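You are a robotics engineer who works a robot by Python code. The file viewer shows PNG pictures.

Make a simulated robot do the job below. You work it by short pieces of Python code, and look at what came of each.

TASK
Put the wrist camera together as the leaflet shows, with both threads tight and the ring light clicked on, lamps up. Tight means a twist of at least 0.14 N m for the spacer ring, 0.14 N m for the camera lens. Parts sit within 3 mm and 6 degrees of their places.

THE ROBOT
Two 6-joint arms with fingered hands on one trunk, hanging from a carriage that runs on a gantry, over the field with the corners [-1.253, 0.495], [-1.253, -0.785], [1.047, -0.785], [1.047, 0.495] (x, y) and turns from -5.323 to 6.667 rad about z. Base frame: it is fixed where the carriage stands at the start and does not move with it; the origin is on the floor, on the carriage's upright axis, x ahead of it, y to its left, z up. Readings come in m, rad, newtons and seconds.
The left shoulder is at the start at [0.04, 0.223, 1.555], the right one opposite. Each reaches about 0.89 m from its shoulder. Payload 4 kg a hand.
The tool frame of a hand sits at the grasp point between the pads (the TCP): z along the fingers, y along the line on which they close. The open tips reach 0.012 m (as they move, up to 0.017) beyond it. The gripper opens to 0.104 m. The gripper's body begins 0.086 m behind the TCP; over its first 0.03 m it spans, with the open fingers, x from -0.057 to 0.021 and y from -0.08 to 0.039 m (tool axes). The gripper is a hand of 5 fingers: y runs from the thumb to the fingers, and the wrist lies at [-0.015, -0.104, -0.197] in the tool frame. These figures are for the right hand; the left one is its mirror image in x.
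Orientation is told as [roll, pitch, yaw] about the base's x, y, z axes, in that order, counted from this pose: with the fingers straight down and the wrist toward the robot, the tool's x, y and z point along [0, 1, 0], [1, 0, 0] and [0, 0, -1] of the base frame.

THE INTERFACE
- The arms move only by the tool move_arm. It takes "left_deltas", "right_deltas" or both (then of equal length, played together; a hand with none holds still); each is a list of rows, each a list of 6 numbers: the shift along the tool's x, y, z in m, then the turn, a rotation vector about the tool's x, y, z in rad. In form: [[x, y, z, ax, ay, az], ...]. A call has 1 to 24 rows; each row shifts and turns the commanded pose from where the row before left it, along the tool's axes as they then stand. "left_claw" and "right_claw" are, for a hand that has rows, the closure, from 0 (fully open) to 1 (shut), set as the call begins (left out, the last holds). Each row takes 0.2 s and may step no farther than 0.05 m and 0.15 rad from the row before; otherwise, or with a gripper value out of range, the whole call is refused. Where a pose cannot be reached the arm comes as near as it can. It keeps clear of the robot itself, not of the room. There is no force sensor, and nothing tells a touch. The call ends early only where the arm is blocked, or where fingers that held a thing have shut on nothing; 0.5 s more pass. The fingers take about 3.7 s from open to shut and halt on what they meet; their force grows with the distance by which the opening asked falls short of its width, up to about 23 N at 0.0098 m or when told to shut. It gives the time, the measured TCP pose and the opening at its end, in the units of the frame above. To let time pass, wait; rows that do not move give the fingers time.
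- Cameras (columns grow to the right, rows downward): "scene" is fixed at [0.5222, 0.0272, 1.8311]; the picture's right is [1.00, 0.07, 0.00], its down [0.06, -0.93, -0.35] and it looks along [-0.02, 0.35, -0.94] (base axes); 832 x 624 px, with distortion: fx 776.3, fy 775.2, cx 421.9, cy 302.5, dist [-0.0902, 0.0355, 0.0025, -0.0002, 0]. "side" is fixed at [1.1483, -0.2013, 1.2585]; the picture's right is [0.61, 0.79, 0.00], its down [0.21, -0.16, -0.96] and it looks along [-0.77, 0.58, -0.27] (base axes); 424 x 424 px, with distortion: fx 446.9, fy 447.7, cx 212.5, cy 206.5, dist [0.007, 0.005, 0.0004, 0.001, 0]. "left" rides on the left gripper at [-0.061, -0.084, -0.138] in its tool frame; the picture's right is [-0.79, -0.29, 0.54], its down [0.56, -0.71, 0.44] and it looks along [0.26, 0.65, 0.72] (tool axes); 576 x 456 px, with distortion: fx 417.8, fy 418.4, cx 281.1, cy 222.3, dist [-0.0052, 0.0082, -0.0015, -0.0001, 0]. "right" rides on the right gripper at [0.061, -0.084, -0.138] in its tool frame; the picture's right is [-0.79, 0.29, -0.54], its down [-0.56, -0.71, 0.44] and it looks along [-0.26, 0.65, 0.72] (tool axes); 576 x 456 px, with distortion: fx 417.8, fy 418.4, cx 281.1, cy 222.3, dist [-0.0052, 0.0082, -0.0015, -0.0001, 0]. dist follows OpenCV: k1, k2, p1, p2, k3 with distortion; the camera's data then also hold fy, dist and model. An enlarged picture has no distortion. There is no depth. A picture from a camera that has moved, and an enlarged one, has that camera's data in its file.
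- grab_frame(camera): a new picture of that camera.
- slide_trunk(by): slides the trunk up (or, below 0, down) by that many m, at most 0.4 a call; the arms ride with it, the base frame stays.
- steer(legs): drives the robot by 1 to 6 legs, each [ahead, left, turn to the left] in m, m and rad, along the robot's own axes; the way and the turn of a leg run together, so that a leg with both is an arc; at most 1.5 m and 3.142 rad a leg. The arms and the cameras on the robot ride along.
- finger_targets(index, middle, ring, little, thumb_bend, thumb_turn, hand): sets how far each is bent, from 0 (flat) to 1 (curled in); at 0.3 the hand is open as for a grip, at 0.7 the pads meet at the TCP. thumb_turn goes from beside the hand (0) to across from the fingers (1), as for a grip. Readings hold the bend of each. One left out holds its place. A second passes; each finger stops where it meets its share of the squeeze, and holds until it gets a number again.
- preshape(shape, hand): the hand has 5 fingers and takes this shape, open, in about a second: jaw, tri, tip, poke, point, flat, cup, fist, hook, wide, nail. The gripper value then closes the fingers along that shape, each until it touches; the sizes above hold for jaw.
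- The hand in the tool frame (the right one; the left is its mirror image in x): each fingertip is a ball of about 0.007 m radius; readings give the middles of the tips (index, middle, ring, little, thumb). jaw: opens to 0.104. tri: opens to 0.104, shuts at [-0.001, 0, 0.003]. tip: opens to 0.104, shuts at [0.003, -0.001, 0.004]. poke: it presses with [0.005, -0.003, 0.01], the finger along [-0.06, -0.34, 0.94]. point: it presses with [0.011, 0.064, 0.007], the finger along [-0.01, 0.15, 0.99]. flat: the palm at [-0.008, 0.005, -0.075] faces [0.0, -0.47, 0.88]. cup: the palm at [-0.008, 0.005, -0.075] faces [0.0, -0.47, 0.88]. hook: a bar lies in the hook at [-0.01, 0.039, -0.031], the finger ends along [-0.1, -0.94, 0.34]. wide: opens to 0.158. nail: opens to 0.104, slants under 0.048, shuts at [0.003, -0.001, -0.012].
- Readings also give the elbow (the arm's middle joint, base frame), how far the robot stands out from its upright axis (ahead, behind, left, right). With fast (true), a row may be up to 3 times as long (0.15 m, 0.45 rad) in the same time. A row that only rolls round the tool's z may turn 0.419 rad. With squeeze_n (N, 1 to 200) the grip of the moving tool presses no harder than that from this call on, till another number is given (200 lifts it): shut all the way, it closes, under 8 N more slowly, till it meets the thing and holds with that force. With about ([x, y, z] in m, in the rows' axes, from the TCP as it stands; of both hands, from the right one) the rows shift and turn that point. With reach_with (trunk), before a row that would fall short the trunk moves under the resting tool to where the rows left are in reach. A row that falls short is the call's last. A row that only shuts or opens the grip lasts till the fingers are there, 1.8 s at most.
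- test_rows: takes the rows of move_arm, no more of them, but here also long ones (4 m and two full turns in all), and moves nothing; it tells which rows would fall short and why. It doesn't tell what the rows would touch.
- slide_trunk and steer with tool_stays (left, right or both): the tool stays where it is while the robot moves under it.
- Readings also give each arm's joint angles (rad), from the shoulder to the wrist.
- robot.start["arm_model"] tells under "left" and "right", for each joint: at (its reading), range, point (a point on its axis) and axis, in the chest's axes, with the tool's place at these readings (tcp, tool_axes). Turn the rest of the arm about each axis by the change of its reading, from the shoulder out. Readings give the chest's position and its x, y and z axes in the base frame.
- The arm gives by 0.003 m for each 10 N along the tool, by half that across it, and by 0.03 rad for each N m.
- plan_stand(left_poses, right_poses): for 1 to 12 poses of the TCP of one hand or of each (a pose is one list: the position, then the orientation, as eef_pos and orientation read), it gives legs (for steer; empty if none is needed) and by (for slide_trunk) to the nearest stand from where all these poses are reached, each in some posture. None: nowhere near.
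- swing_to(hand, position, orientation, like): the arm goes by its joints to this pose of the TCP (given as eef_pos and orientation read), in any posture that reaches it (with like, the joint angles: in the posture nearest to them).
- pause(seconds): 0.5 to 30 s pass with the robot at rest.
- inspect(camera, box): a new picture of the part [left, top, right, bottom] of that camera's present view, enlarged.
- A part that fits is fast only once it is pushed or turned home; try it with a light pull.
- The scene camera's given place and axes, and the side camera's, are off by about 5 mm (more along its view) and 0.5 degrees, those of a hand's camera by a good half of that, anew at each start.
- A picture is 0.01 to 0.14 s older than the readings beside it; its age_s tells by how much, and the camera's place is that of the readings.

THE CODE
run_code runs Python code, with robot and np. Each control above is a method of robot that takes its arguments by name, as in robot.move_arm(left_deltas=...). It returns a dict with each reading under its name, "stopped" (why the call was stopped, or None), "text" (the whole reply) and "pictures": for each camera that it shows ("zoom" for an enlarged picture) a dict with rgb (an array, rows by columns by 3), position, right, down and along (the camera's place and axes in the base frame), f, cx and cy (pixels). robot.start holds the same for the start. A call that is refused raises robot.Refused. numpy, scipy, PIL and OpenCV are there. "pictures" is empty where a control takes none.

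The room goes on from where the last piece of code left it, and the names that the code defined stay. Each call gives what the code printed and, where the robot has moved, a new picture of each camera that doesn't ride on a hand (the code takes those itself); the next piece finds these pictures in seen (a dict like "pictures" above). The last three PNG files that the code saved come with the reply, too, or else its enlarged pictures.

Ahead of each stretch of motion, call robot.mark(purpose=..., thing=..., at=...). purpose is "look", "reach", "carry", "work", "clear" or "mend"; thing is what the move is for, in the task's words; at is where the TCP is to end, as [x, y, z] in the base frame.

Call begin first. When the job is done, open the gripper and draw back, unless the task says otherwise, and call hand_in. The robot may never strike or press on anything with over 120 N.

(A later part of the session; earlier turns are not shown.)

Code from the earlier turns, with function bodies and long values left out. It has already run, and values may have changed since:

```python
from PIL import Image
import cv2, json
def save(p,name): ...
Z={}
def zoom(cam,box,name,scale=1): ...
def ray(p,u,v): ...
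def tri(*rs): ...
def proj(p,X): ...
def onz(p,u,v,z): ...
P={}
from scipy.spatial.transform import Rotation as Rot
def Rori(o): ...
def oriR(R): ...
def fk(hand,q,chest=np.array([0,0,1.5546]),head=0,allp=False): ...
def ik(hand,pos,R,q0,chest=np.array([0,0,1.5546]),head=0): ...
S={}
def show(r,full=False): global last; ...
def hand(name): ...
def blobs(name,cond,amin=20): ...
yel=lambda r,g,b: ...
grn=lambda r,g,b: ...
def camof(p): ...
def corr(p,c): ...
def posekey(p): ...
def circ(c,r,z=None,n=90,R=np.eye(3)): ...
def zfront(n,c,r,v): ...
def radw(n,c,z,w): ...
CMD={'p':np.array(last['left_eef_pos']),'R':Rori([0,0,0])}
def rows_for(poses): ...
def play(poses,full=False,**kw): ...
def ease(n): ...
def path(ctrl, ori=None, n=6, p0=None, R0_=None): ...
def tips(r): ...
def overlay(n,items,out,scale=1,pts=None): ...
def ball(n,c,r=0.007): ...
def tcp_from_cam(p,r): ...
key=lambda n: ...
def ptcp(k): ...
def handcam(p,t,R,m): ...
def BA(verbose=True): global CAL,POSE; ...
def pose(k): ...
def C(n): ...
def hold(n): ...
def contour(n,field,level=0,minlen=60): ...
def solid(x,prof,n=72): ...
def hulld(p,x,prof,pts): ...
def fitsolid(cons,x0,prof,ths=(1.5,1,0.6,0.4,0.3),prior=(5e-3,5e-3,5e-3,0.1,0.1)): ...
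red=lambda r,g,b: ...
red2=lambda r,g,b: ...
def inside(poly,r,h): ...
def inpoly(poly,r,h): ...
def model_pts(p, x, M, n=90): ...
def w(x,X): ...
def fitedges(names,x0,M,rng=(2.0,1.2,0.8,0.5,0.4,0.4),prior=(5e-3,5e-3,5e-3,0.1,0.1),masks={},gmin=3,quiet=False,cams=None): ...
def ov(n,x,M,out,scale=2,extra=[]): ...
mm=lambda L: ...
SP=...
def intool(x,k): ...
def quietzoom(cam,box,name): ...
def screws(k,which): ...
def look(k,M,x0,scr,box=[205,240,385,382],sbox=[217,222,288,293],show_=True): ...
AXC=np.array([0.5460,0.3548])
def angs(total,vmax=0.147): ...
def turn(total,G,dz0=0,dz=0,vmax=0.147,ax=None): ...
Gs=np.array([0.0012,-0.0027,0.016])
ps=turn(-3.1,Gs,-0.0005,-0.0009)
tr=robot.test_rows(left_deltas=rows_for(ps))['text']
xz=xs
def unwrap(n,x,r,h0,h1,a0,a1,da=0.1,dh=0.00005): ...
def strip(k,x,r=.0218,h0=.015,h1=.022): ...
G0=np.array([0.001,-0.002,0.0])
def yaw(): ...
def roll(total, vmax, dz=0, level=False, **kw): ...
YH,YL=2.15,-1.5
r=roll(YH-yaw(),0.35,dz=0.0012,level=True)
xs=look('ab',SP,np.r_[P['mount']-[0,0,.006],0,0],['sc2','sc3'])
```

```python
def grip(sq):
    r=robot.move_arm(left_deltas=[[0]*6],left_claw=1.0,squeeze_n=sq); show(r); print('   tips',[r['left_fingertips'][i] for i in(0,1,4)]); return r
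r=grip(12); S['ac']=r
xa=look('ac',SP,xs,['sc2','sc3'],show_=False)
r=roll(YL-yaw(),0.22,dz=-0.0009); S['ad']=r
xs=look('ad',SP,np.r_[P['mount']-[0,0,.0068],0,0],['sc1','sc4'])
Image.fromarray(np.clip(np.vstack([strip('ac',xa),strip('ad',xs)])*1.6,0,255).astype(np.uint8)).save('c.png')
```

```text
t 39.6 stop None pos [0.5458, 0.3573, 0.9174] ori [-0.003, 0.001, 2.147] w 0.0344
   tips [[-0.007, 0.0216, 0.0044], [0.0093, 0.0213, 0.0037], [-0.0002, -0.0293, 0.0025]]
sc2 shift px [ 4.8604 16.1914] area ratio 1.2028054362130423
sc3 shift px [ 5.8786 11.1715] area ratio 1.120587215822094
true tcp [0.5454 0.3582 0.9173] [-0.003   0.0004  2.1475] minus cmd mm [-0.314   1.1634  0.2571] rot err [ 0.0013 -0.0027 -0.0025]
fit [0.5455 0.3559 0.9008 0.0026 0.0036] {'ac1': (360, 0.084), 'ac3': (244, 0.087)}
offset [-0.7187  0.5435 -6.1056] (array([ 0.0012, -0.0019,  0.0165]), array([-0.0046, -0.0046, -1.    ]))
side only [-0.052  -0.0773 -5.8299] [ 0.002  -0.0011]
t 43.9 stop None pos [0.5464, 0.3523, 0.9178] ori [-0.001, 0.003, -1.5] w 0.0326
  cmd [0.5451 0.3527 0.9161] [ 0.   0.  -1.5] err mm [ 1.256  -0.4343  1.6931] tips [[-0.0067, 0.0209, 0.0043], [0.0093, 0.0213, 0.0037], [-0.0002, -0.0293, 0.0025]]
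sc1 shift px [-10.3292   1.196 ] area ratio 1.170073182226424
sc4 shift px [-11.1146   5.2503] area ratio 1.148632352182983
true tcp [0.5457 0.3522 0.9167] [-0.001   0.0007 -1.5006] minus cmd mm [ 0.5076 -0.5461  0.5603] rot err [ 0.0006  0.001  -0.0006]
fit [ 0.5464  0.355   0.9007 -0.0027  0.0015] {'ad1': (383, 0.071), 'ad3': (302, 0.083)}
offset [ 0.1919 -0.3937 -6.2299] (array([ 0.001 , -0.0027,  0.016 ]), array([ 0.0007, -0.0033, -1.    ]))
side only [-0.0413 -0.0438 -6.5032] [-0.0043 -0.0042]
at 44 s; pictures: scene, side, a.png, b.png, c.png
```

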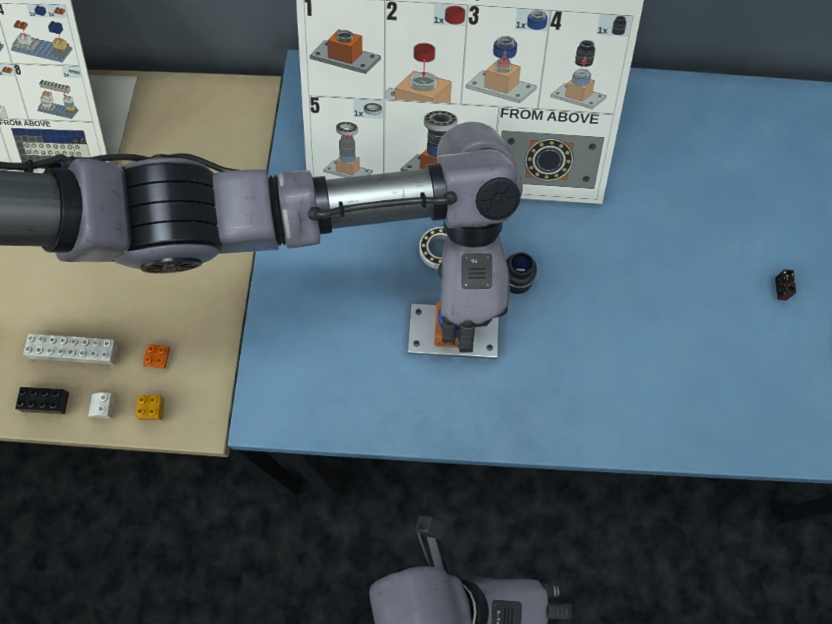

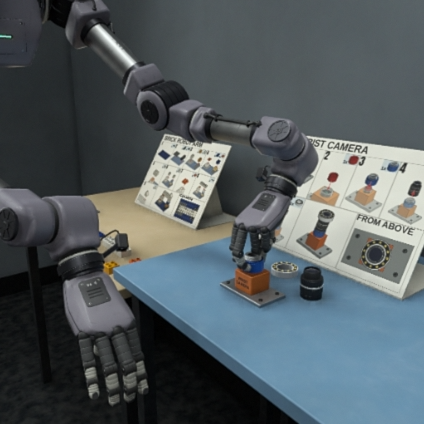

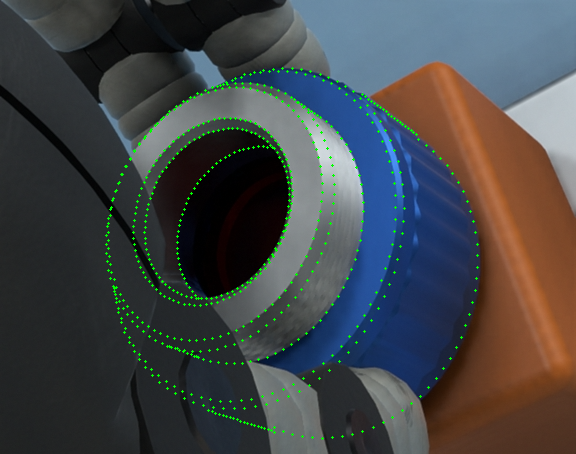

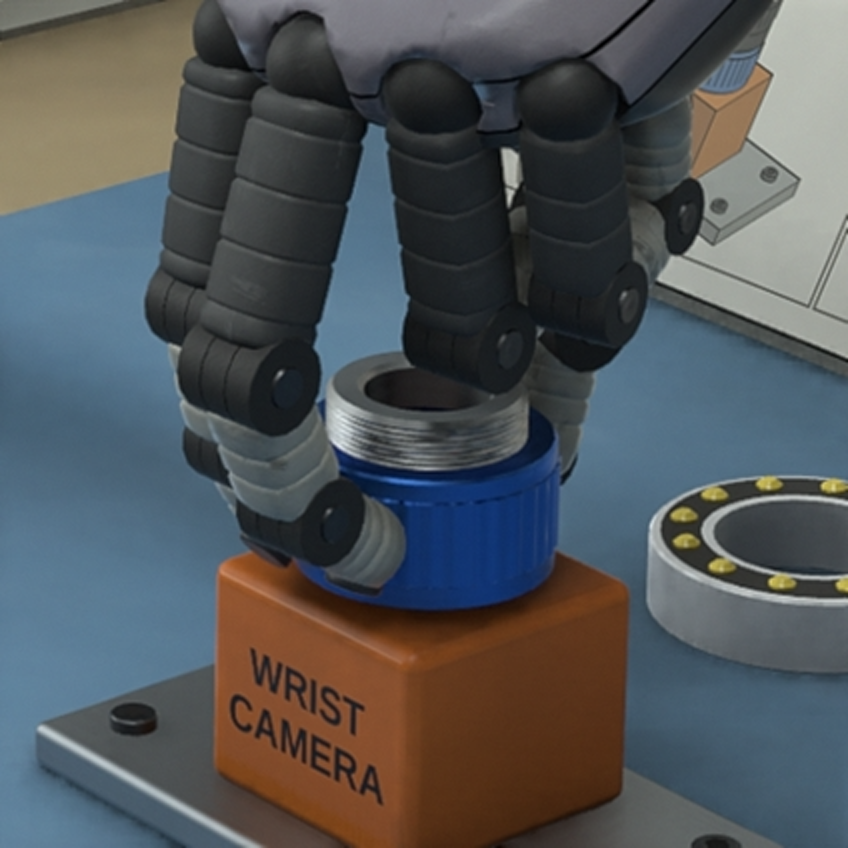

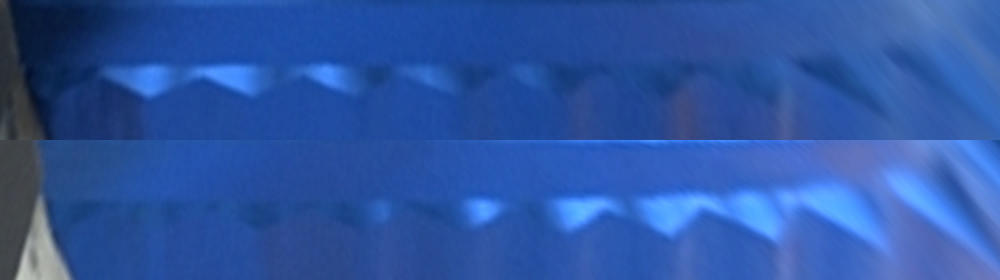

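```python
import itertools
KEYS=(a+b for a in 'bcdefgh' for b in 'abcdefghijklmnopqrstuvwxyz')
def stroke(M,x,sq=12,box=[205,240,385,382],sbox=[217,222,288,293],st={},yl=None,yh=None,op=0.47):
    r=play(hold(1),left_claw=op)
    r=roll((YH if yh is None else yh)-yaw(),0.35,dz=0.0003,level=True)
    k1=next(KEYS); S[k1]=grip(sq); xa=look(k1,M,x,['sc2','sc3'],box,sbox,show_=False)
    k2=next(KEYS); S[k2]=roll((YL if yl is None else yl)-yaw(),0.22,dz=-0.0009)
    xb=look(k2,M,x-[0,0,.0005,0,0],['sc1','sc4'],box,sbox)
    Image.fromarray(np.clip(np.vstack([strip(k1,xa,**st),strip(k2,xb,**st)])*(1.6 if M is SP else 4),0,255).astype(np.uint8)).save('c.png')
    print(k1,k2); return xb
robot.mark(purpose='work',thing='spacer ring',at=[0.546,0.355,0.916])
xs=stroke(SP,xs)
```

```text
t 45.5 stop None pos [0.5448, 0.3509, 0.9175] ori [-0.001, 0.003, -1.502] w 0.056
  cmd [0.5451 0.3527 0.9161] [ 0.   0.  -1.5] err mm [-0.344  -1.8343  1.3931]
["left joints allow a turn about the tool's z of: [0.175, -3.84]"]
t 48.6 stop None pos [0.5471, 0.3552, 0.9176] ori [-0.004, -0.001, 2.153] w 0.0559
  cmd [0.5457 0.357  0.9164] [0.   0.   2.15] err mm [ 1.3578 -1.8212  1.1931] tips [[-0.0092, 0.0348, 0.0042], [0.0102, 0.035, 0.0033], [-0.0005, -0.0361, 0.0038]]
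t 50.3 stop None pos [0.5468, 0.3553, 0.9174] ori [-0.001, -0.002, 2.15] w 0.0336
   tips [[-0.0086, 0.0226, 0.0042], [0.0105, 0.0229, 0.004], [0.0, -0.027, 0.0024]]
sc2 shift px [ 5.9347 25.2137] area ratio 1.203048537766763
sc3 shift px [ 6.3088 19.264 ] area ratio 1.1221258125035005
true tcp [0.5463 0.3569 0.917 ] [-0.0013 -0.0023  2.1494] minus cmd mm [ 0.5152 -0.1079  0.5544] rot err [ 0.0026  0.0002 -0.0006]
fit [ 0.546   0.3556  0.9003 -0.0017 -0.0021] {'ba1': (387, 0.087), 'ba3': (249, 0.086)}
offset [-0.2385  0.2011 -6.5958] (array([ 0.001 , -0.001 ,  0.0167]), array([-0.0005,  0.0049, -1.    ]))
side only [-0.0484 -0.0795 -6.4204] [ 0.0027 -0.0012]
t 54.5 stop None pos [0.546, 0.3521, 0.9173] ori [0.006, -0.005, -1.506] w 0.0328
  cmd [0.5451 0.3527 0.9155] [ 0.   0.  -1.5] err mm [ 0.856  -0.6343  1.7931] tips [[-0.0071, 0.0213, 0.0038], [0.0099, 0.0221, 0.004], [-0.0002, -0.0275, 0.0031]]
sc1 shift px [-12.3642  -4.3921] area ratio 1.1691366223680322
sc4 shift px [-18.0622  -2.332 ] area ratio 1.1372628798147737
true tcp [0.5452 0.3528 0.9165] [ 0.0046 -0.0058 -1.5052] minus cmd mm [0.098  0.0175 0.9937] rot err [-0.0054 -0.005  -0.0052]
fit [0.5463 0.355  0.9002 0.0018 0.0052] {'bb1': (395, 0.058), 'bb3': (331, 0.087)}
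offset [ 0.0888 -0.3585 -6.7355] (array([ 0.0011, -0.0023,  0.0163]), array([ 0.0097,  0.0079, -0.9999]))
side only [-0.0325 -0.0341 -7.0347] [-0.002  -0.0029]
ba bb
at 54 s; pictures: scene, side, a.png, b.png, c.png
```

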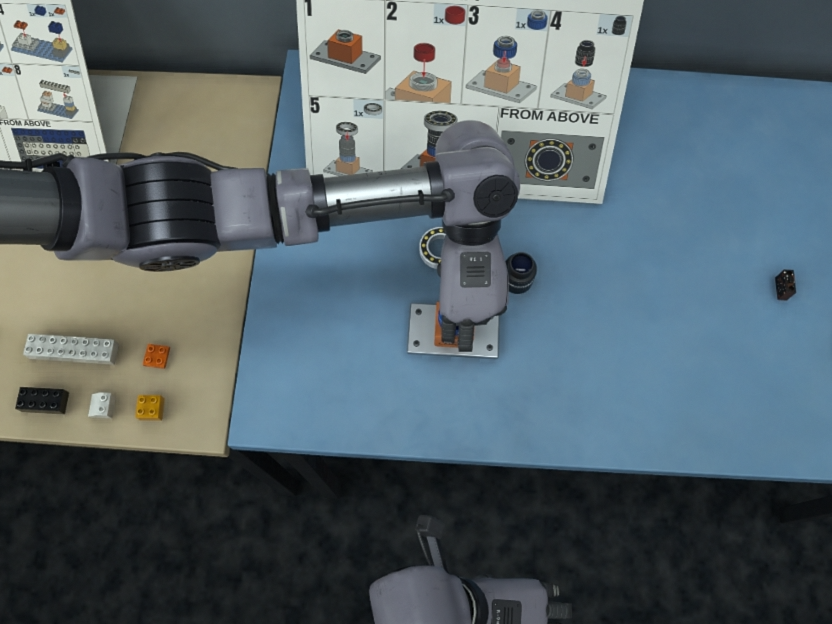

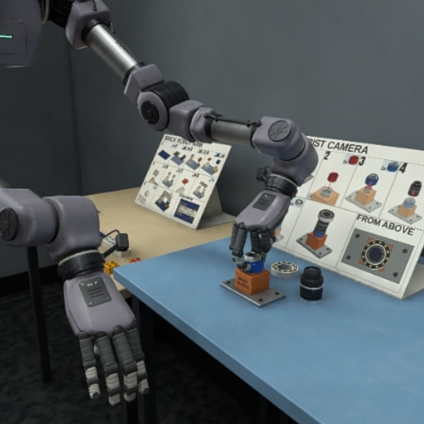

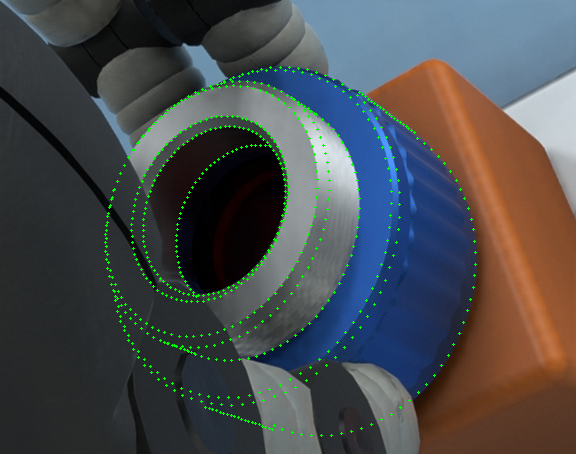

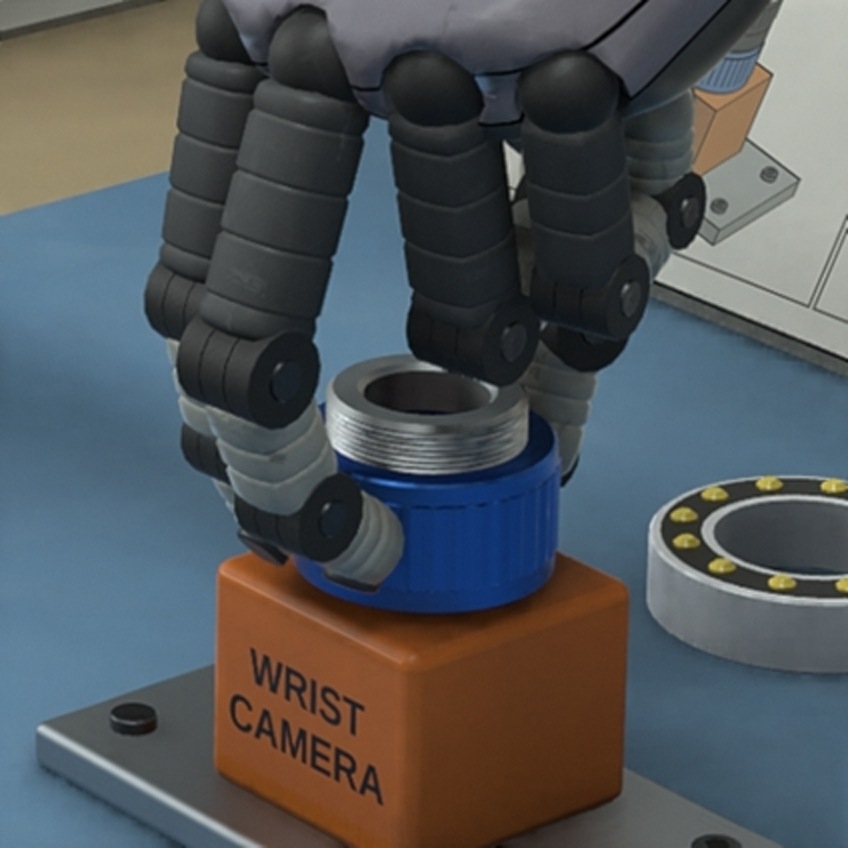

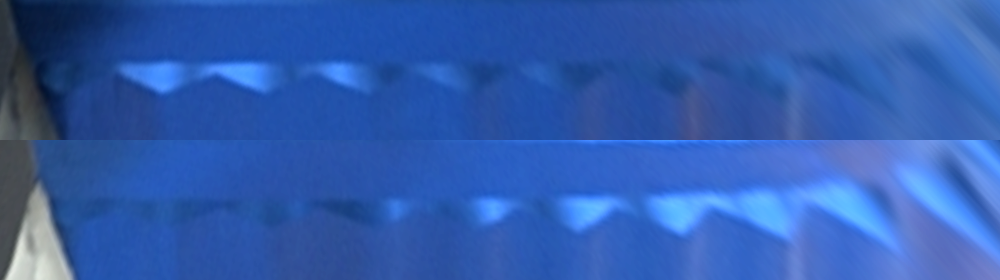

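```python
xs=stroke(SP,xs)
print('body top',(zfront('v4',P['mount'],.0165,610/2-.25)-P['mount'][2])*1000)
```

```text
t 56.2 stop None pos [0.5466, 0.3523, 0.9169] ori [0.004, -0.004, -1.5] w 0.0553
  cmd [0.5451 0.3527 0.9155] [ 0.   0.  -1.5] err mm [ 1.456  -0.4343  1.3931]
["left joints allow a turn about the tool's z of: [0.175, -3.84]"]
t 59.4 stop None pos [0.5477, 0.3557, 0.9169] ori [-0.002, 0.0, 2.145] w 0.0553
  cmd [0.5457 0.357  0.9158] [0.   0.   2.15] err mm [ 1.9578 -1.3212  1.0931] tips [[-0.0089, 0.0349, 0.0034], [0.0097, 0.0339, 0.0039], [0.0008, -0.0353, 0.0027]]
t 61.1 stop None pos [0.5475, 0.3557, 0.9168] ori [-0.002, 0.0, 2.145] w 0.0352
   tips [[-0.0083, 0.024, 0.0039], [0.0102, 0.0229, 0.0046], [0.0, -0.0281, 0.0033]]
sc2 shift px [23.915  24.7113] area ratio 1.181965907638754
sc3 shift px [24.7931 18.6463] area ratio 1.1357907896361872
true tcp [0.5458 0.3571 0.9167] [-0.0019 -0.0009  2.1441] minus cmd mm [0.0576 0.0629 0.8984] rot err [ 0.0017 -0.0011 -0.0059]
fit [ 0.5459  0.3556  0.8997 -0.005   0.0008] {'bc1': (385, 0.092), 'bc3': (258, 0.159)}
offset [-0.2984  0.185  -7.1486] (array([ 0.0007, -0.0013,  0.017 ]), array([-0.0053,  0.0046, -1.    ]))
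side only [-0.0483 -0.0756 -7.0082] [ 0.001  -0.0023]
t 65.3 stop None pos [0.5469, 0.3533, 0.917] ori [0.008, -0.004, -1.504] w 0.0329
  cmd [0.5451 0.3527 0.9149] [ 0.   0.  -1.5] err mm [1.756  0.5657 2.0931] tips [[-0.0083, 0.0233, 0.004], [0.0099, 0.022, 0.0034], [0.0001, -0.0298, 0.0037]]
sc1 shift px [-11.7216  11.3051] area ratio 1.172479667376013
sc4 shift px [-14.9812  16.3172] area ratio 1.1432331306080938
true tcp [0.5457 0.3527 0.9162] [ 0.0054 -0.0055 -1.5047] minus cmd mm [ 0.5656 -0.0666  1.274 ] rot err [-0.0051 -0.0058 -0.0047]
fit [ 0.5463  0.355   0.8995 -0.0012  0.0026] {'bd1': (401, 0.061), 'bd3': (338, 0.09)}
offset [ 0.071  -0.3758 -7.4154] (array([ 0.0006, -0.0024,  0.0167]), array([ 0.0081,  0.0045, -1.    ]))
side only [-0.0557 -0.0604 -7.6487] [-0.0043 -0.0029]
bc bd
body top -8.861513330961968
at 65 s; pictures: scene, side, a.png, b.png, c.png
```

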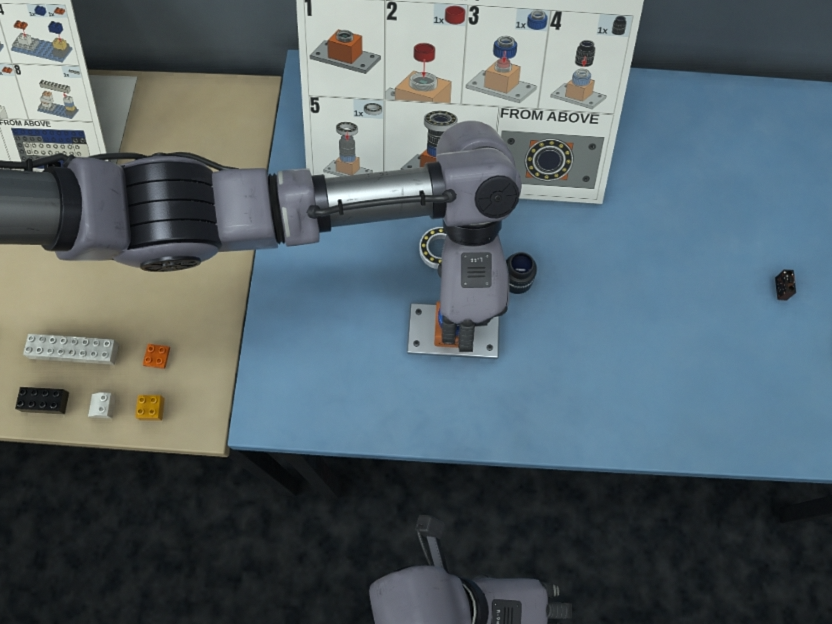

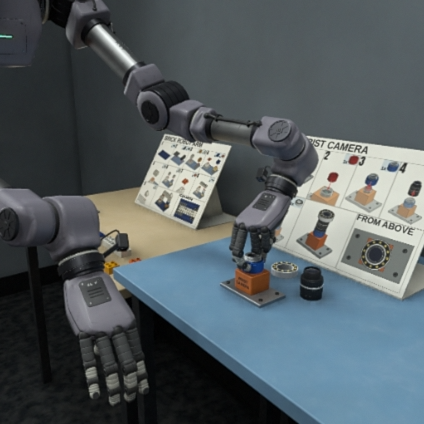

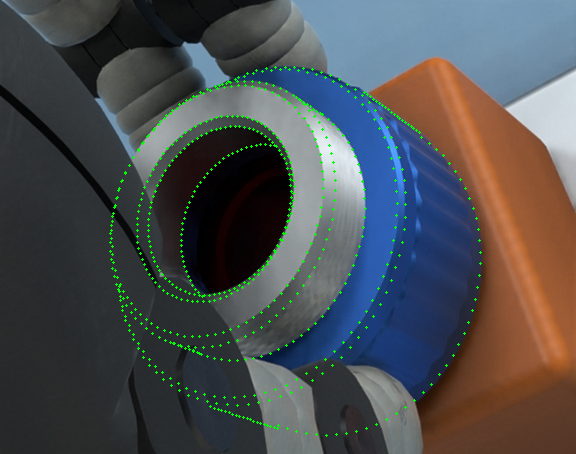

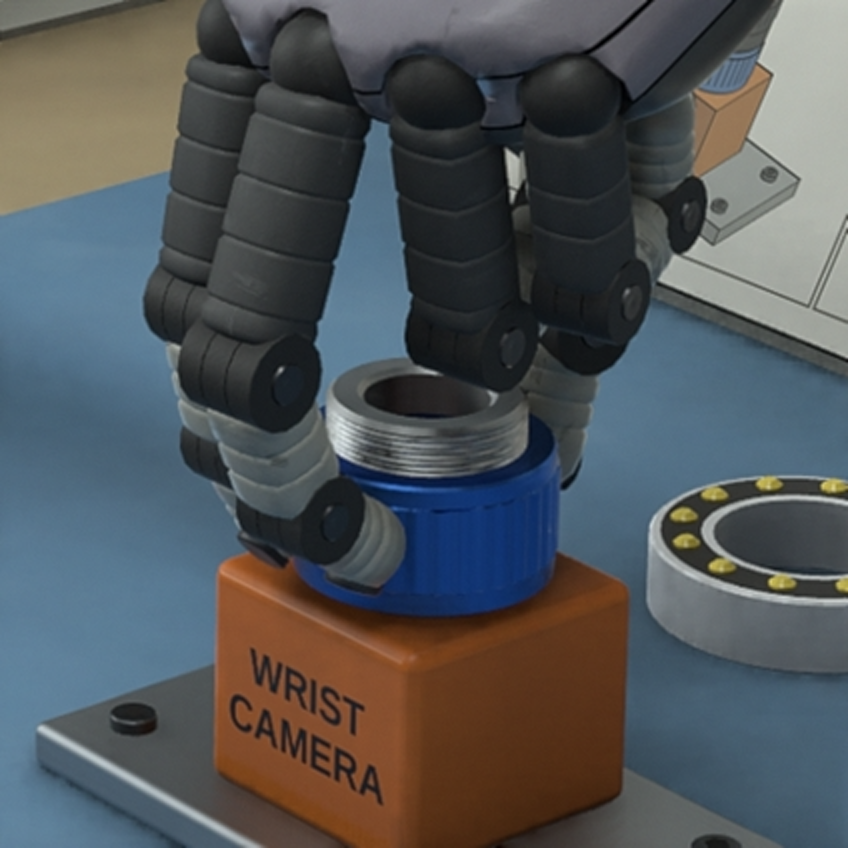

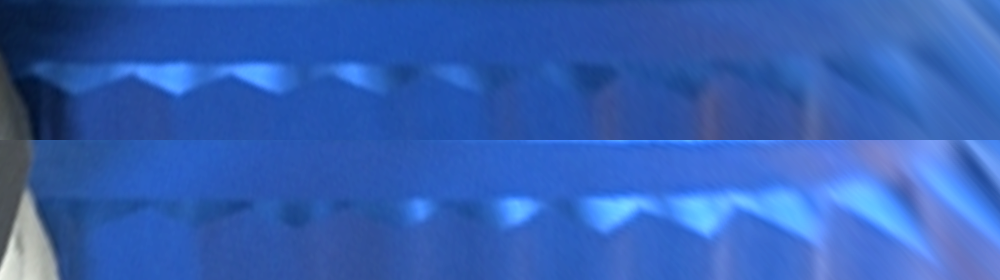

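```python
def vis_screws():
    y=yaw()
    return ['sc2','sc3'] if y>0.5 else ['sc1','sc4'] if y<-0.3 else ['sc1','sc2']
STR=[]
def regrip(M,x,sq=12,box=[205,240,385,382],sbox=[217,222,288,293],st={},yh=None,op=0.47):
    global STR
    r=play(hold(1),left_claw=op)
    r=roll((YH if yh is None else yh)-yaw(),0.35,dz=0.0003,level=True)
    k1=next(KEYS); S[k1]=grip(sq); xa=look(k1,M,x,vis_screws(),box,sbox,show_=False); STR=[strip(k1,xa,**st)]; return xa
def part(M,x,to,box=[205,240,385,382],sbox=[217,222,288,293],st={},dz=None,vmax=0.22,**kw):
    a=to-yaw(); k2=next(KEYS); S[k2]=roll(a,vmax,dz=a*0.00025 if dz is None else dz,**kw)
    xb=look(k2,M,x+[0,0,a*.0001,0,0],vis_screws(),box,sbox); STR.append(strip(k2,xb,**st))
    Image.fromarray(np.clip(np.vstack(STR).astype(float)*(1.6 if M is SP else 4),0,255).astype(np.uint8)).save('c.png'); print(k2); return xb
xs=regrip(SP,xs)
xs=part(SP,xs,0.1)
```

```text
t 66.8 stop None pos [0.5467, 0.3519, 0.9166] ori [0.006, -0.005, -1.502] w 0.0561
  cmd [0.5451 0.3527 0.9149] [ 0.   0.  -1.5] err mm [ 1.556  -0.8343  1.6931]
["left joints allow a turn about the tool's z of: [0.175, -3.84]"]
t 69.8 stop None pos [0.5482, 0.3559, 0.9163] ori [-0.004, 0.0, 2.148] w 0.0561
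  cmd [0.5457 0.357  0.9152] [0.   0.   2.15] err mm [ 2.4578 -1.1212  1.0931] tips [[-0.0091, 0.0353, 0.0038], [0.0106, 0.0345, 0.0037], [-0.0016, -0.0359, 0.0035]]
t 71.5 stop None pos [0.548, 0.3554, 0.916] ori [0.0, 0.0, 2.146] w 0.0365
   tips [[-0.0079, 0.0236, 0.0036], [0.0105, 0.024, 0.0044], [0.0003, -0.0289, 0.003]]
sc2 shift px [17.3543 27.3464] area ratio 1.2040921884494764
sc3 shift px [16.9538 20.6226] area ratio 1.1356584116798805
true tcp [0.5467 0.357  0.9157] [-0.0004 -0.0004  2.145 ] minus cmd mm [0.9744 0.0142 0.5288] rot err [ 0.0005 -0.0001 -0.005 ]
fit [ 0.5459  0.3556  0.8991  0.0003 -0.002 ] {'be1': (364, 0.083), 'be3': (257, 0.084)}
offset [-0.2864  0.2482 -7.7684] (array([ 0.0014, -0.0008,  0.0166]), array([ 0.0015,  0.0013, -1.    ]))
side only [-0.0438 -0.074  -7.5775] [ 0.0026 -0.0015]
t 74.3 stop None pos [0.5486, 0.3531, 0.9151] ori [0.003, -0.002, 0.099] w 0.0358
  cmd [0.5481 0.354  0.9147] [0.  0.  0.1] err mm [ 0.5102 -0.9047  0.4056] tips [[-0.0081, 0.0232, 0.0038], [0.0094, 0.0242, 0.0029], [0.0013, -0.0283, 0.0032]]
sc1 shift px [ 6.2564 -5.8703] area ratio 1.2820209480521387
sc2 shift px [ 5.6685 -8.2633] area ratio 1.2618380853752431
true tcp [0.5485 0.3539 0.9144] [ 0.0035 -0.0021  0.0987] minus cmd mm [ 0.368  -0.1412 -0.3075] rot err [ 0.0037 -0.0017 -0.0013]
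fit [ 0.5464  0.355   0.8991 -0.0077  0.0054] {'bf1': (398, 0.06), 'bf3': (357, 0.084)}
offset [ 0.1618 -0.4167 -7.7484] (array([ 0.0013, -0.002 ,  0.0152]), array([ 0.0107,  0.0082, -0.9999]))
side only [-0.0786 -0.0896 -7.9538] [-0.0037 -0.0033]
Traceback (most recent call last):
  File "code42", line 15, in <module>
    xs=part(SP,xs,0.1)
  File "code42", line 13, in part
    Image.fromarray(np.clip(np.vstack(STR).astype(float)*(1.6 if M is SP else 4),0,255).astype(np.uint8)).save('c.png'); print(k2); return xb
                            ~~~~~~~~~^^^^^
ValueError: all the input array dimensions except for the concatenation axis must match exactly, but along dimension 1, the array at index 0 has size 1000 and the array at index 1 has size 1001
at 74 s; pictures: scene, side, a.png, b.png
```

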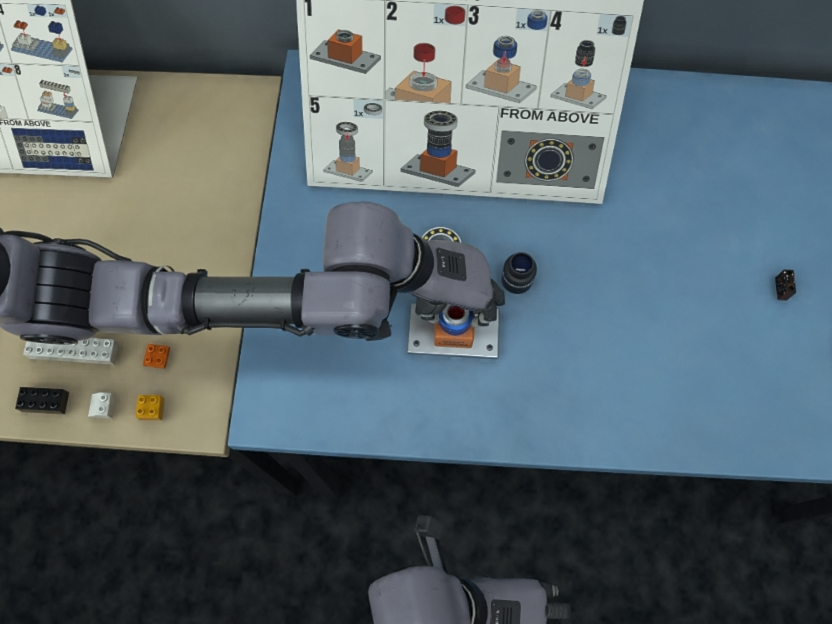

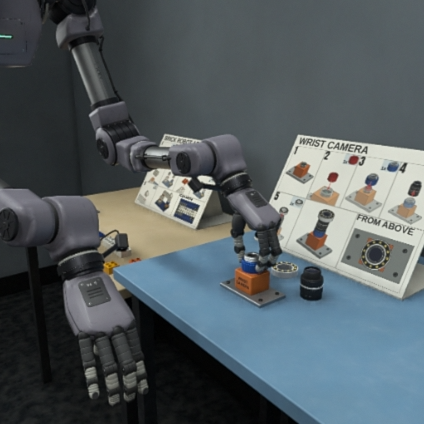

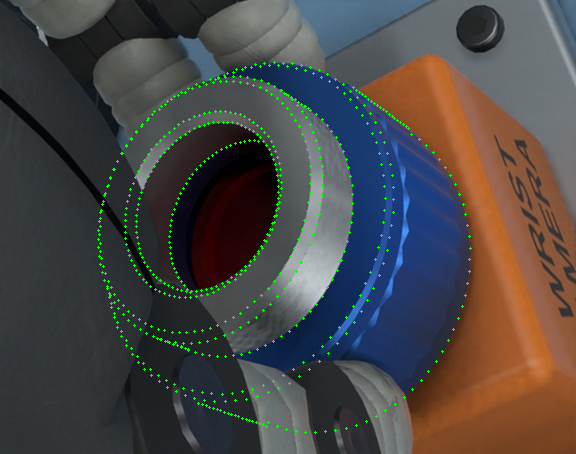

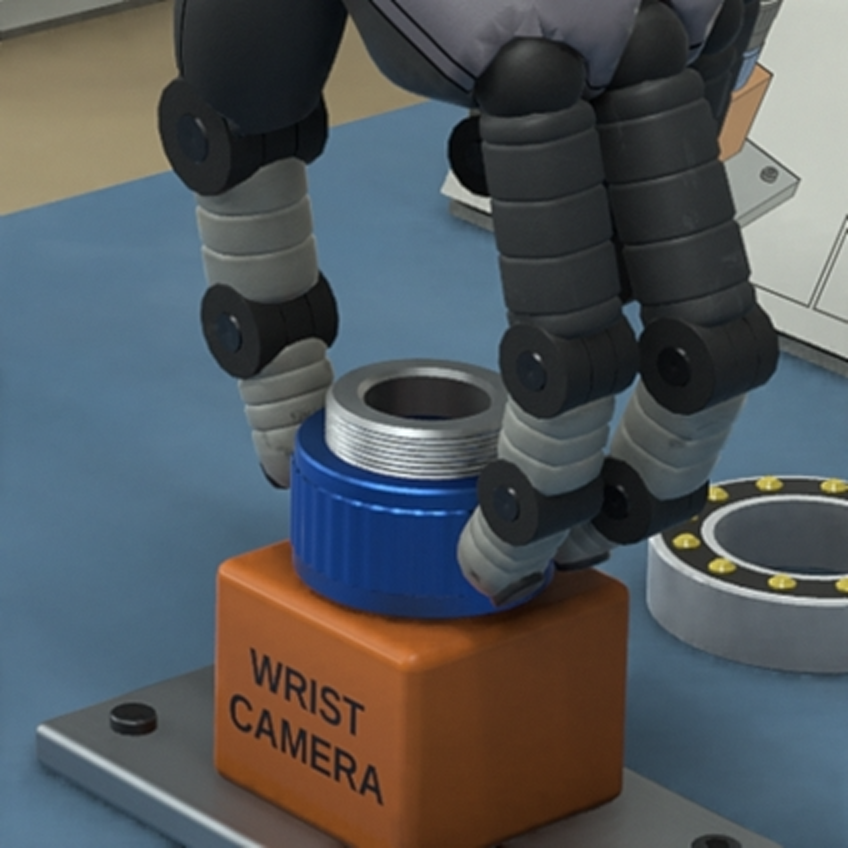

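```python
def strip(k,x,r=.0218,h0=.015,h1=.022):
    y=np.degrees(oriR(pose(k)[1])[2]); return unwrap(k+'1',x,r,h0,h1,y-170,y-69)[:,:1000]
STR=[s[:,:1000] for s in STR]
xs=part(SP,xs,YL)
```

```text
t 76.6 stop None pos [0.5463, 0.3538, 0.9148] ori [0.007, 0.0, -1.503] w 0.0355
  cmd [0.5451 0.3527 0.9143] [ 0.   0.  -1.5] err mm [1.156  1.0657 0.5056] tips [[-0.0081, 0.0232, 0.0038], [0.0101, 0.0234, 0.0027], [0.0001, -0.0285, 0.0037]]
sc1 shift px [-9.7806 14.261 ] area ratio 1.1729718338565274
sc4 shift px [-13.1292  17.9776] area ratio 1.13982731225382
true tcp [0.5451 0.3532 0.9146] [ 0.0049 -0.001  -1.5029] minus cmd mm [-0.0684  0.4237  0.2727] rot err [-0.0007 -0.005  -0.0029]
fit [0.5462 0.3552 0.8989 0.0009 0.0033] {'bg1': (388, 0.061), 'bg3': (319, 0.083)}
offset [ 0.0243 -0.1644 -8.0269] (array([ 0.0012, -0.002 ,  0.0157]), array([ 0.0082,  0.0021, -1.    ]))
side only [-0.0446 -0.0541 -8.2318] [-0.0037 -0.0027]
bg
at 77 s; pictures: scene, side, a.png, b.png, c.png
```

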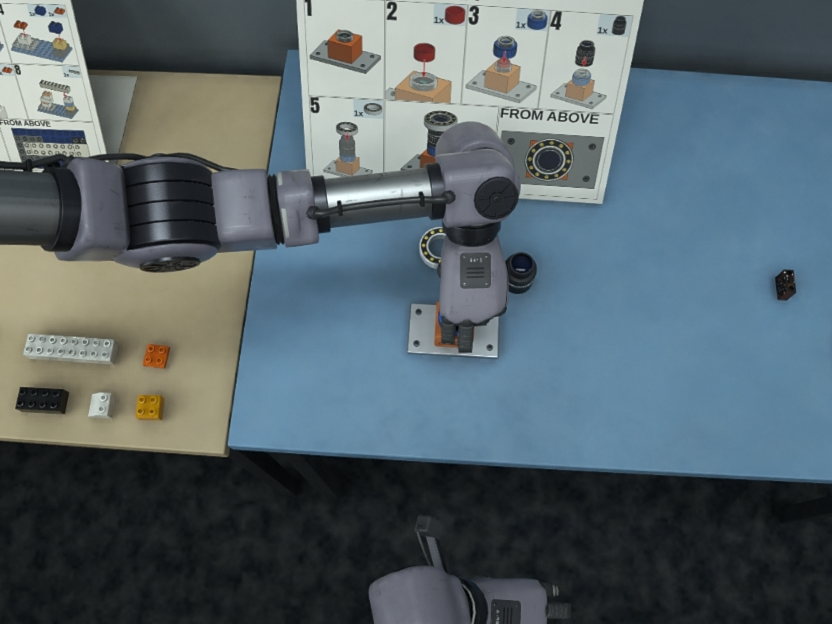

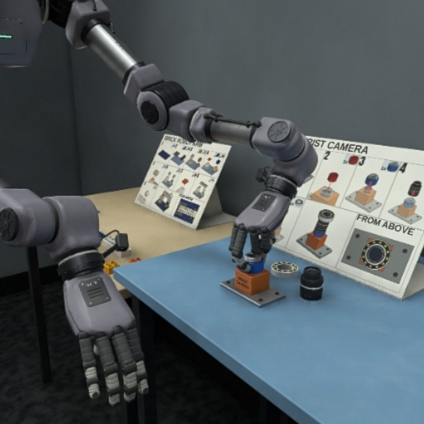

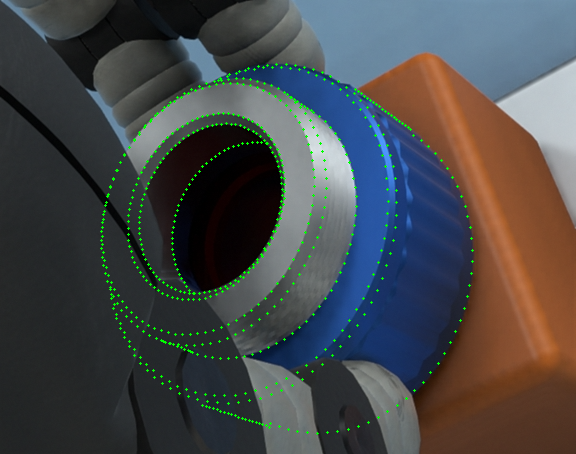

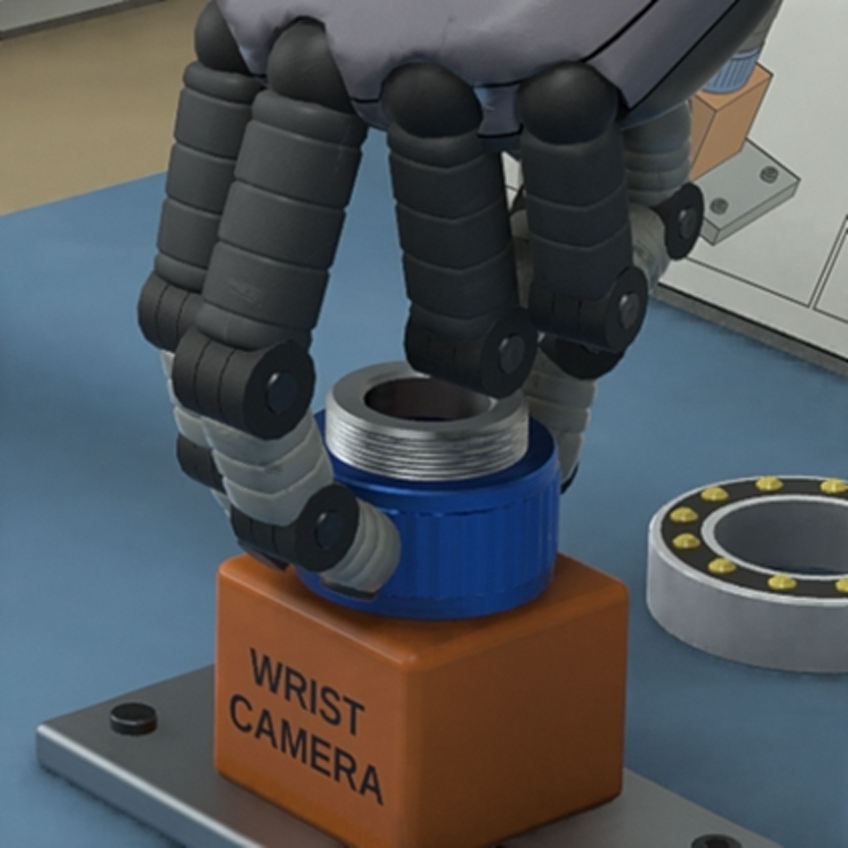

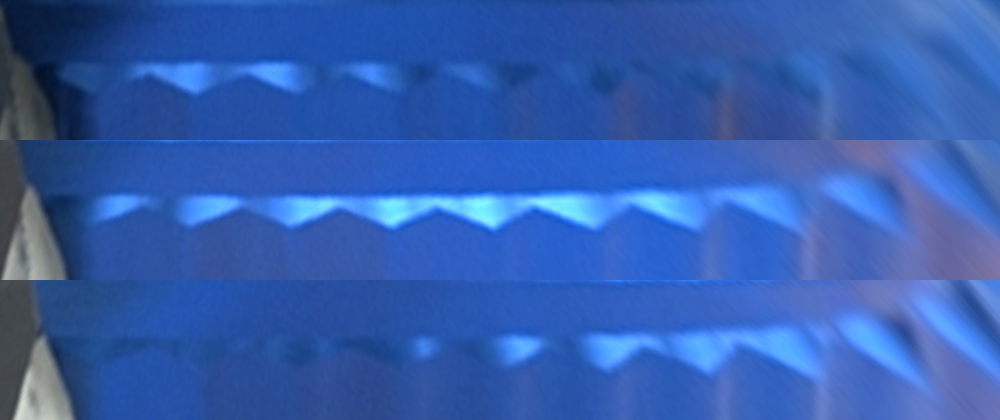

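```python
xs=regrip(SP,xs)
xs=part(SP,xs,0.3)
```

```text
t 78.0 stop None pos [0.5465, 0.3519, 0.9155] ori [0.002, -0.001, -1.503] w 0.0546
  cmd [0.5451 0.3527 0.9143] [ 0.   0.  -1.5] err mm [ 1.356  -0.8343  1.2056]
["left joints allow a turn about the tool's z of: [0.175, -3.84]"]
t 81.1 stop None pos [0.5468, 0.3568, 0.9151] ori [-0.005, 0.002, 2.151] w 0.0547
  cmd [0.5457 0.357  0.9146] [0.   0.   2.15] err mm [ 1.0578 -0.2212  0.5056] tips [[-0.0082, 0.034, 0.004], [0.0102, 0.0338, 0.0037], [0.0, -0.0364, 0.0029]]
t 83.0 stop None pos [0.5471, 0.3566, 0.9155] ori [-0.001, -0.001, 2.148] w 0.0344
   tips [[-0.0085, 0.0226, 0.0041], [0.0099, 0.0222, 0.0031], [-0.0003, -0.0285, 0.0028]]
sc2 shift px [ 4.4915 16.9256] area ratio 1.2056599402898387
sc3 shift px [ 4.7199 12.6765] area ratio 1.1244775068294162
true tcp [0.5466 0.3576 0.915 ] [-0.0025 -0.0018  2.1476] minus cmd mm [0.9001 0.5792 0.4302] rot err [ 0.0028 -0.0011 -0.0024]
fit [ 0.546   0.3556  0.8986  0.0019 -0.0012] {'bh1': (354, 0.085), 'bh3': (277, 0.095)}
offset [-0.185  0.182 -8.306] (array([ 0.0017, -0.0014,  0.0164]), array([-0.0005,  0.0008, -1.    ]))
side only [-0.0291 -0.0571 -8.1469] [ 0.0048 -0.0005]
t 85.6 stop None pos [0.551, 0.3488, 0.9144] ori [-0.006, -0.003, 0.304] w 0.0328
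  cmd [0.5482 0.3544 0.9141] [0.  0.  0.3] err mm [ 2.7938 -5.6357  0.2681] tips [[-0.0069, 0.0205, 0.0041], [0.0101, 0.0235, 0.0045], [-0.0031, -0.0267, 0.0035]]
sc1 shift px [  5.6123 -33.8125] area ratio 0.7252993449997124
sc2 shift px [ 6.5615 -5.0686] area ratio 1.2336922012195828
true tcp [0.549  0.3488 0.9165] [-0.0072 -0.0033  0.3028] minus cmd mm [ 0.7862 -5.6424  2.4033] rot err [-0.0059 -0.0053  0.0028]
fit [ 0.546   0.3554  0.8984 -0.0103  0.0013] {'bi1': (258, 0.156), 'bi3': (360, 0.082)}
offset [-0.2056 -0.0387 -8.4399] (array([ 0.0073, -0.0009,  0.018 ]), array([ 0.0022,  0.0075, -1.    ]))
side only [-0.0611 -0.0664 -8.3996] [-0.0034 -0.0044]
bi
at 86 s; pictures: scene, side, a.png, b.png, c.png
```

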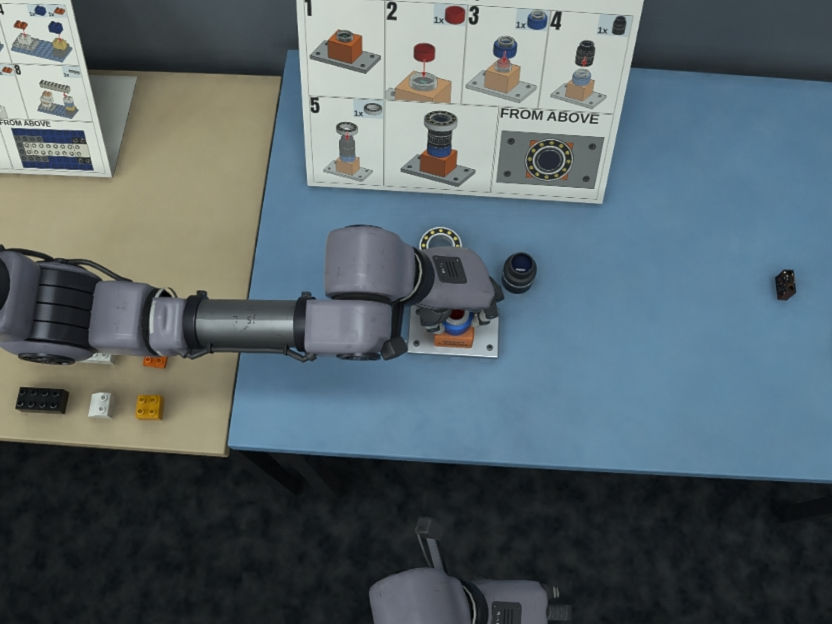

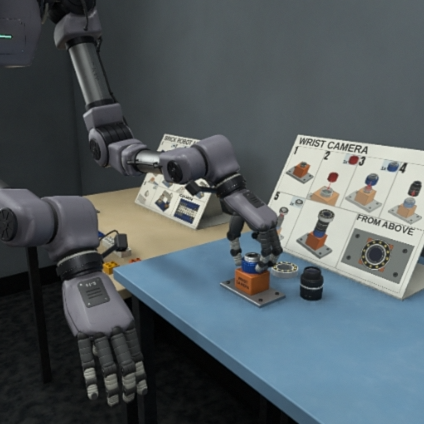

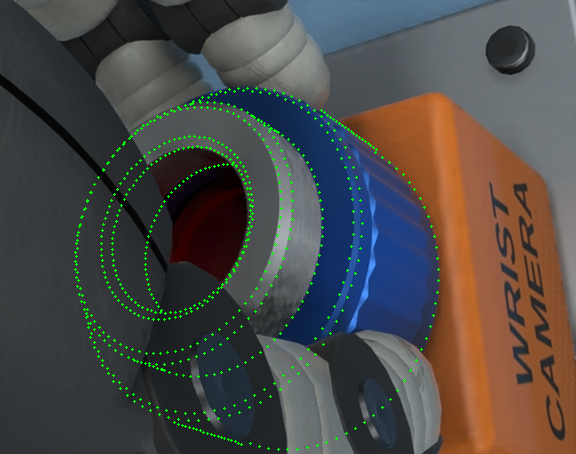

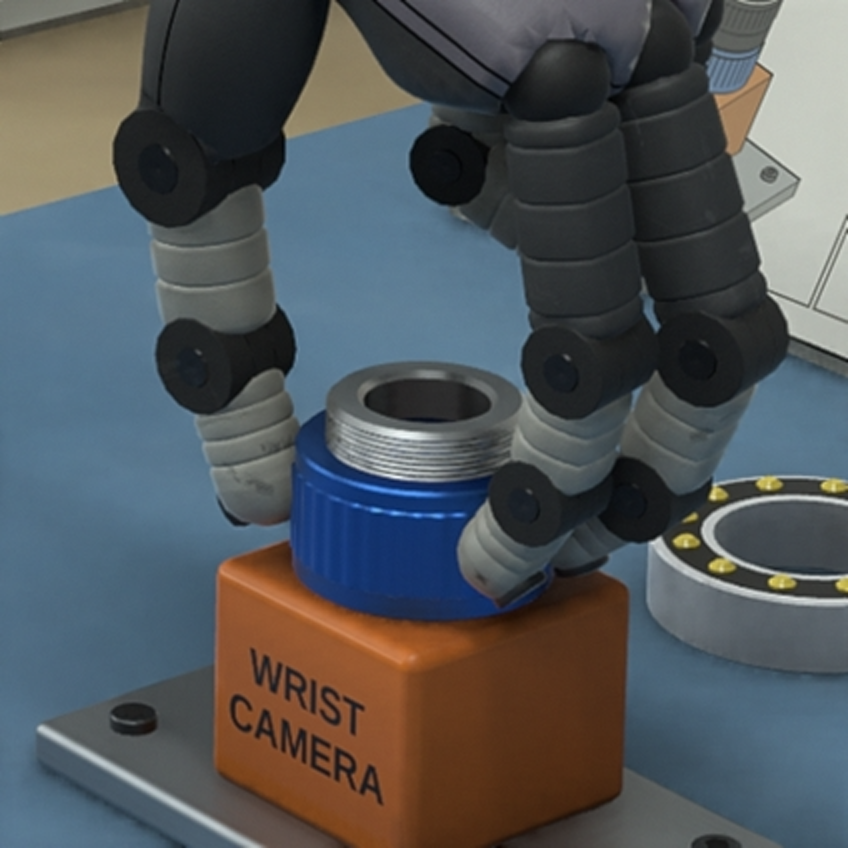

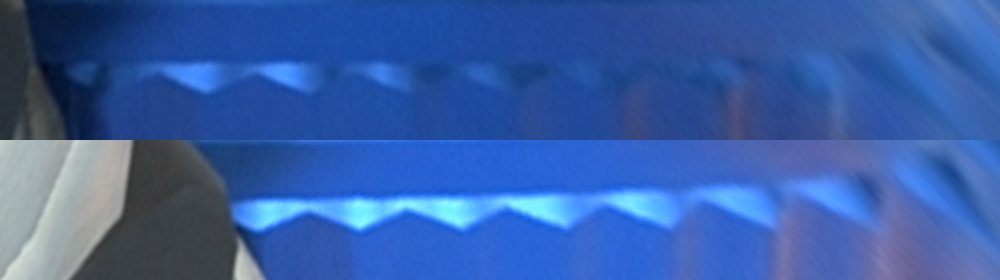

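```python
for k in('bf','bh','bi'):
    r=S[k]; print(k,r['robot x, y, heading'],r['chest position'],r['chest axes'],r['right_eef_pos'],r['right_orientation'],r['left_joint angles'])
q,e=ik('left',CMD['p'],CMD['R'],S['bi']['left_joint angles'],np.array([-0.0003,-0.0003,1.4351])); print(q, np.array(S['bi']['left_joint angles'])-q)
print(fk('left',S['bi']['left_joint angles'],np.array([-0.0003,-0.0003,1.4351]))[0]-CMD['p'])
print(fk('left',S['bf']['left_joint angles'],np.array([-0.0003,-0.0003,1.4351]))[0]-[0.5481,0.354,0.9147])
print(S['bi']['text'][-300:])
```

```text
bf [0.0004, 0.0002, -0.0] [-0.0005, -0.0002, 1.4351] [[1.0, 0.0001, -0.0002], [-0.0001, 1.0, 0.0001], [0.0002, -0.0001, 1.0]] [0.6215, 0.0231, 0.8609] [-0.002, 0.0, -0.002] [0.192, 0.18, 0.0, 1.477, 0.115, -1.025, 0.096]
bh [0.0004, 0.0002, -0.0] [-0.0003, -0.0002, 1.4351] [[1.0, 0.0, -0.0001], [0.0, 1.0, 0.0001], [0.0001, -0.0001, 1.0]] [0.6221, 0.0242, 0.861] [-0.002, 0.0, -0.002] [0.737, -0.026, 0.0, 0.545, -0.543, -1.665, 2.224]
bi [0.0004, 0.0002, -0.0] [-0.0004, -0.0007, 1.434] [[1.0, -0.0001, 0.0004], [0.0001, 1.0, -0.0007], [-0.0004, 0.0007, 1.0]] [0.6232, 0.0224, 0.8611] [-0.002, 0.0, -0.002] [0.199, 0.124, 0.0, 1.45, -0.073, -1.03, 0.337]
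[ 0.1958  0.131   0.      1.4473 -0.0694 -1.0268  0.3325] [ 0.0032 -0.007   0.      0.0027 -0.0036 -0.0032  0.0045]
[ 0.0018 -0.0038  0.0018]
[ 0.0005 -0.0003  0.0018]
 turn about the tool's z of: [1.92, -1.92]
trunk travel left (down, up): [-0.608, 0.192]
robot x, y, heading: [0.0004, 0.0002, -0.0]
stands out: [0.698, 0.094, 0.417, 0.293]
chest position: [-0.0004, -0.0007, 1.434]
chest axes: [[1.0, -0.0001, 0.0004], [0.0001, 1.0, -0.0007], [-0.0004, 0.0007, 1.0]]
at 86 s; pictures: none, as the robot has not moved
```

```python
robot.mark(purpose='clear',thing='spacer ring',at=[0.548,0.354,0.914])
r=play(hold(1),True,left_claw=0.40); k=next(KEYS); S[k]=r
xs2=look(k,SP,xs,['sc2','sc3'],show_=False)
LE={'circ':mm([(14.5,55.5),(16,55.5),(17,54.5),(17,42),(21.5,41),(21.5,0.6),(21.6,24.2),(21.6,26.2)]),'cyl':mm([(17,42,54),(21.9,9,39)]),
    'poly':mm([(0,50),(14.6,50),(14.6,55.4),(15.9,55.4),(16.9,54.5),(16.9,41.9),(20.5,41.9),(21.4,41),(21.4,0.6),(0,0.6)])}
xl=np.r_[P['lens'][:2],0.850,0,0]
ov('x2',xl,LE,'a.png');ov('s2',xl,LE,'b.png');ov('t2',xl,LE,'c.png')
```

```text
t 87.2 stop None pos [0.5488, 0.3533, 0.9139] ori [-0.002, 0.001, 0.3] w 0.0637
 bend [0.46, 0.46, 0.95, 0.96, 0.45, 0.99] 
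 tips [[-0.0088, 0.0392, 0.0031], [0.0097, 0.0374, 0.0045], [0.0261, -0.0069, -0.0561], [0.0417, -0.0105, -0.0618], [-0.0004, -0.0402, 0.0036]] 
 q [0.199, 0.129, 0.0, 1.45, -0.068, -1.033, 0.332] chest [0.0009, 0.0003, 1.4342]
  cmd [0.5482 0.3544 0.9141] [0.  0.  0.3] err mm [ 0.5938 -1.1357 -0.2319]
["left joints allow a turn about the tool's z of: [1.92, -1.92]"]
sc2 shift px [ 3.354  -0.4724] area ratio 1.21230359064628
sc3 shift px [-27.9336 -21.8351] area ratio 0.5083842239425705
true tcp [0.549  0.3536 0.9109] [-0.0032  0.0017  0.301 ] minus cmd mm [ 0.814  -0.87   -3.2596] rot err [-0.0036  0.0007  0.001 ]
fit [ 0.5466  0.3548  0.8987 -0.0047 -0.004 ] {'bj1': (120, 0.14), 'bj3': (464, 0.082)}
offset [ 0.4013 -0.5576 -8.1443] (array([ 0.002 , -0.0019,  0.0121]), array([ 0.0025, -0.0042, -1.    ]))
side only [-0.0654 -0.0869 -8.4059] [-0.0037 -0.0037]
at 87 s; pictures: scene, side, a.png, b.png, c.png
```

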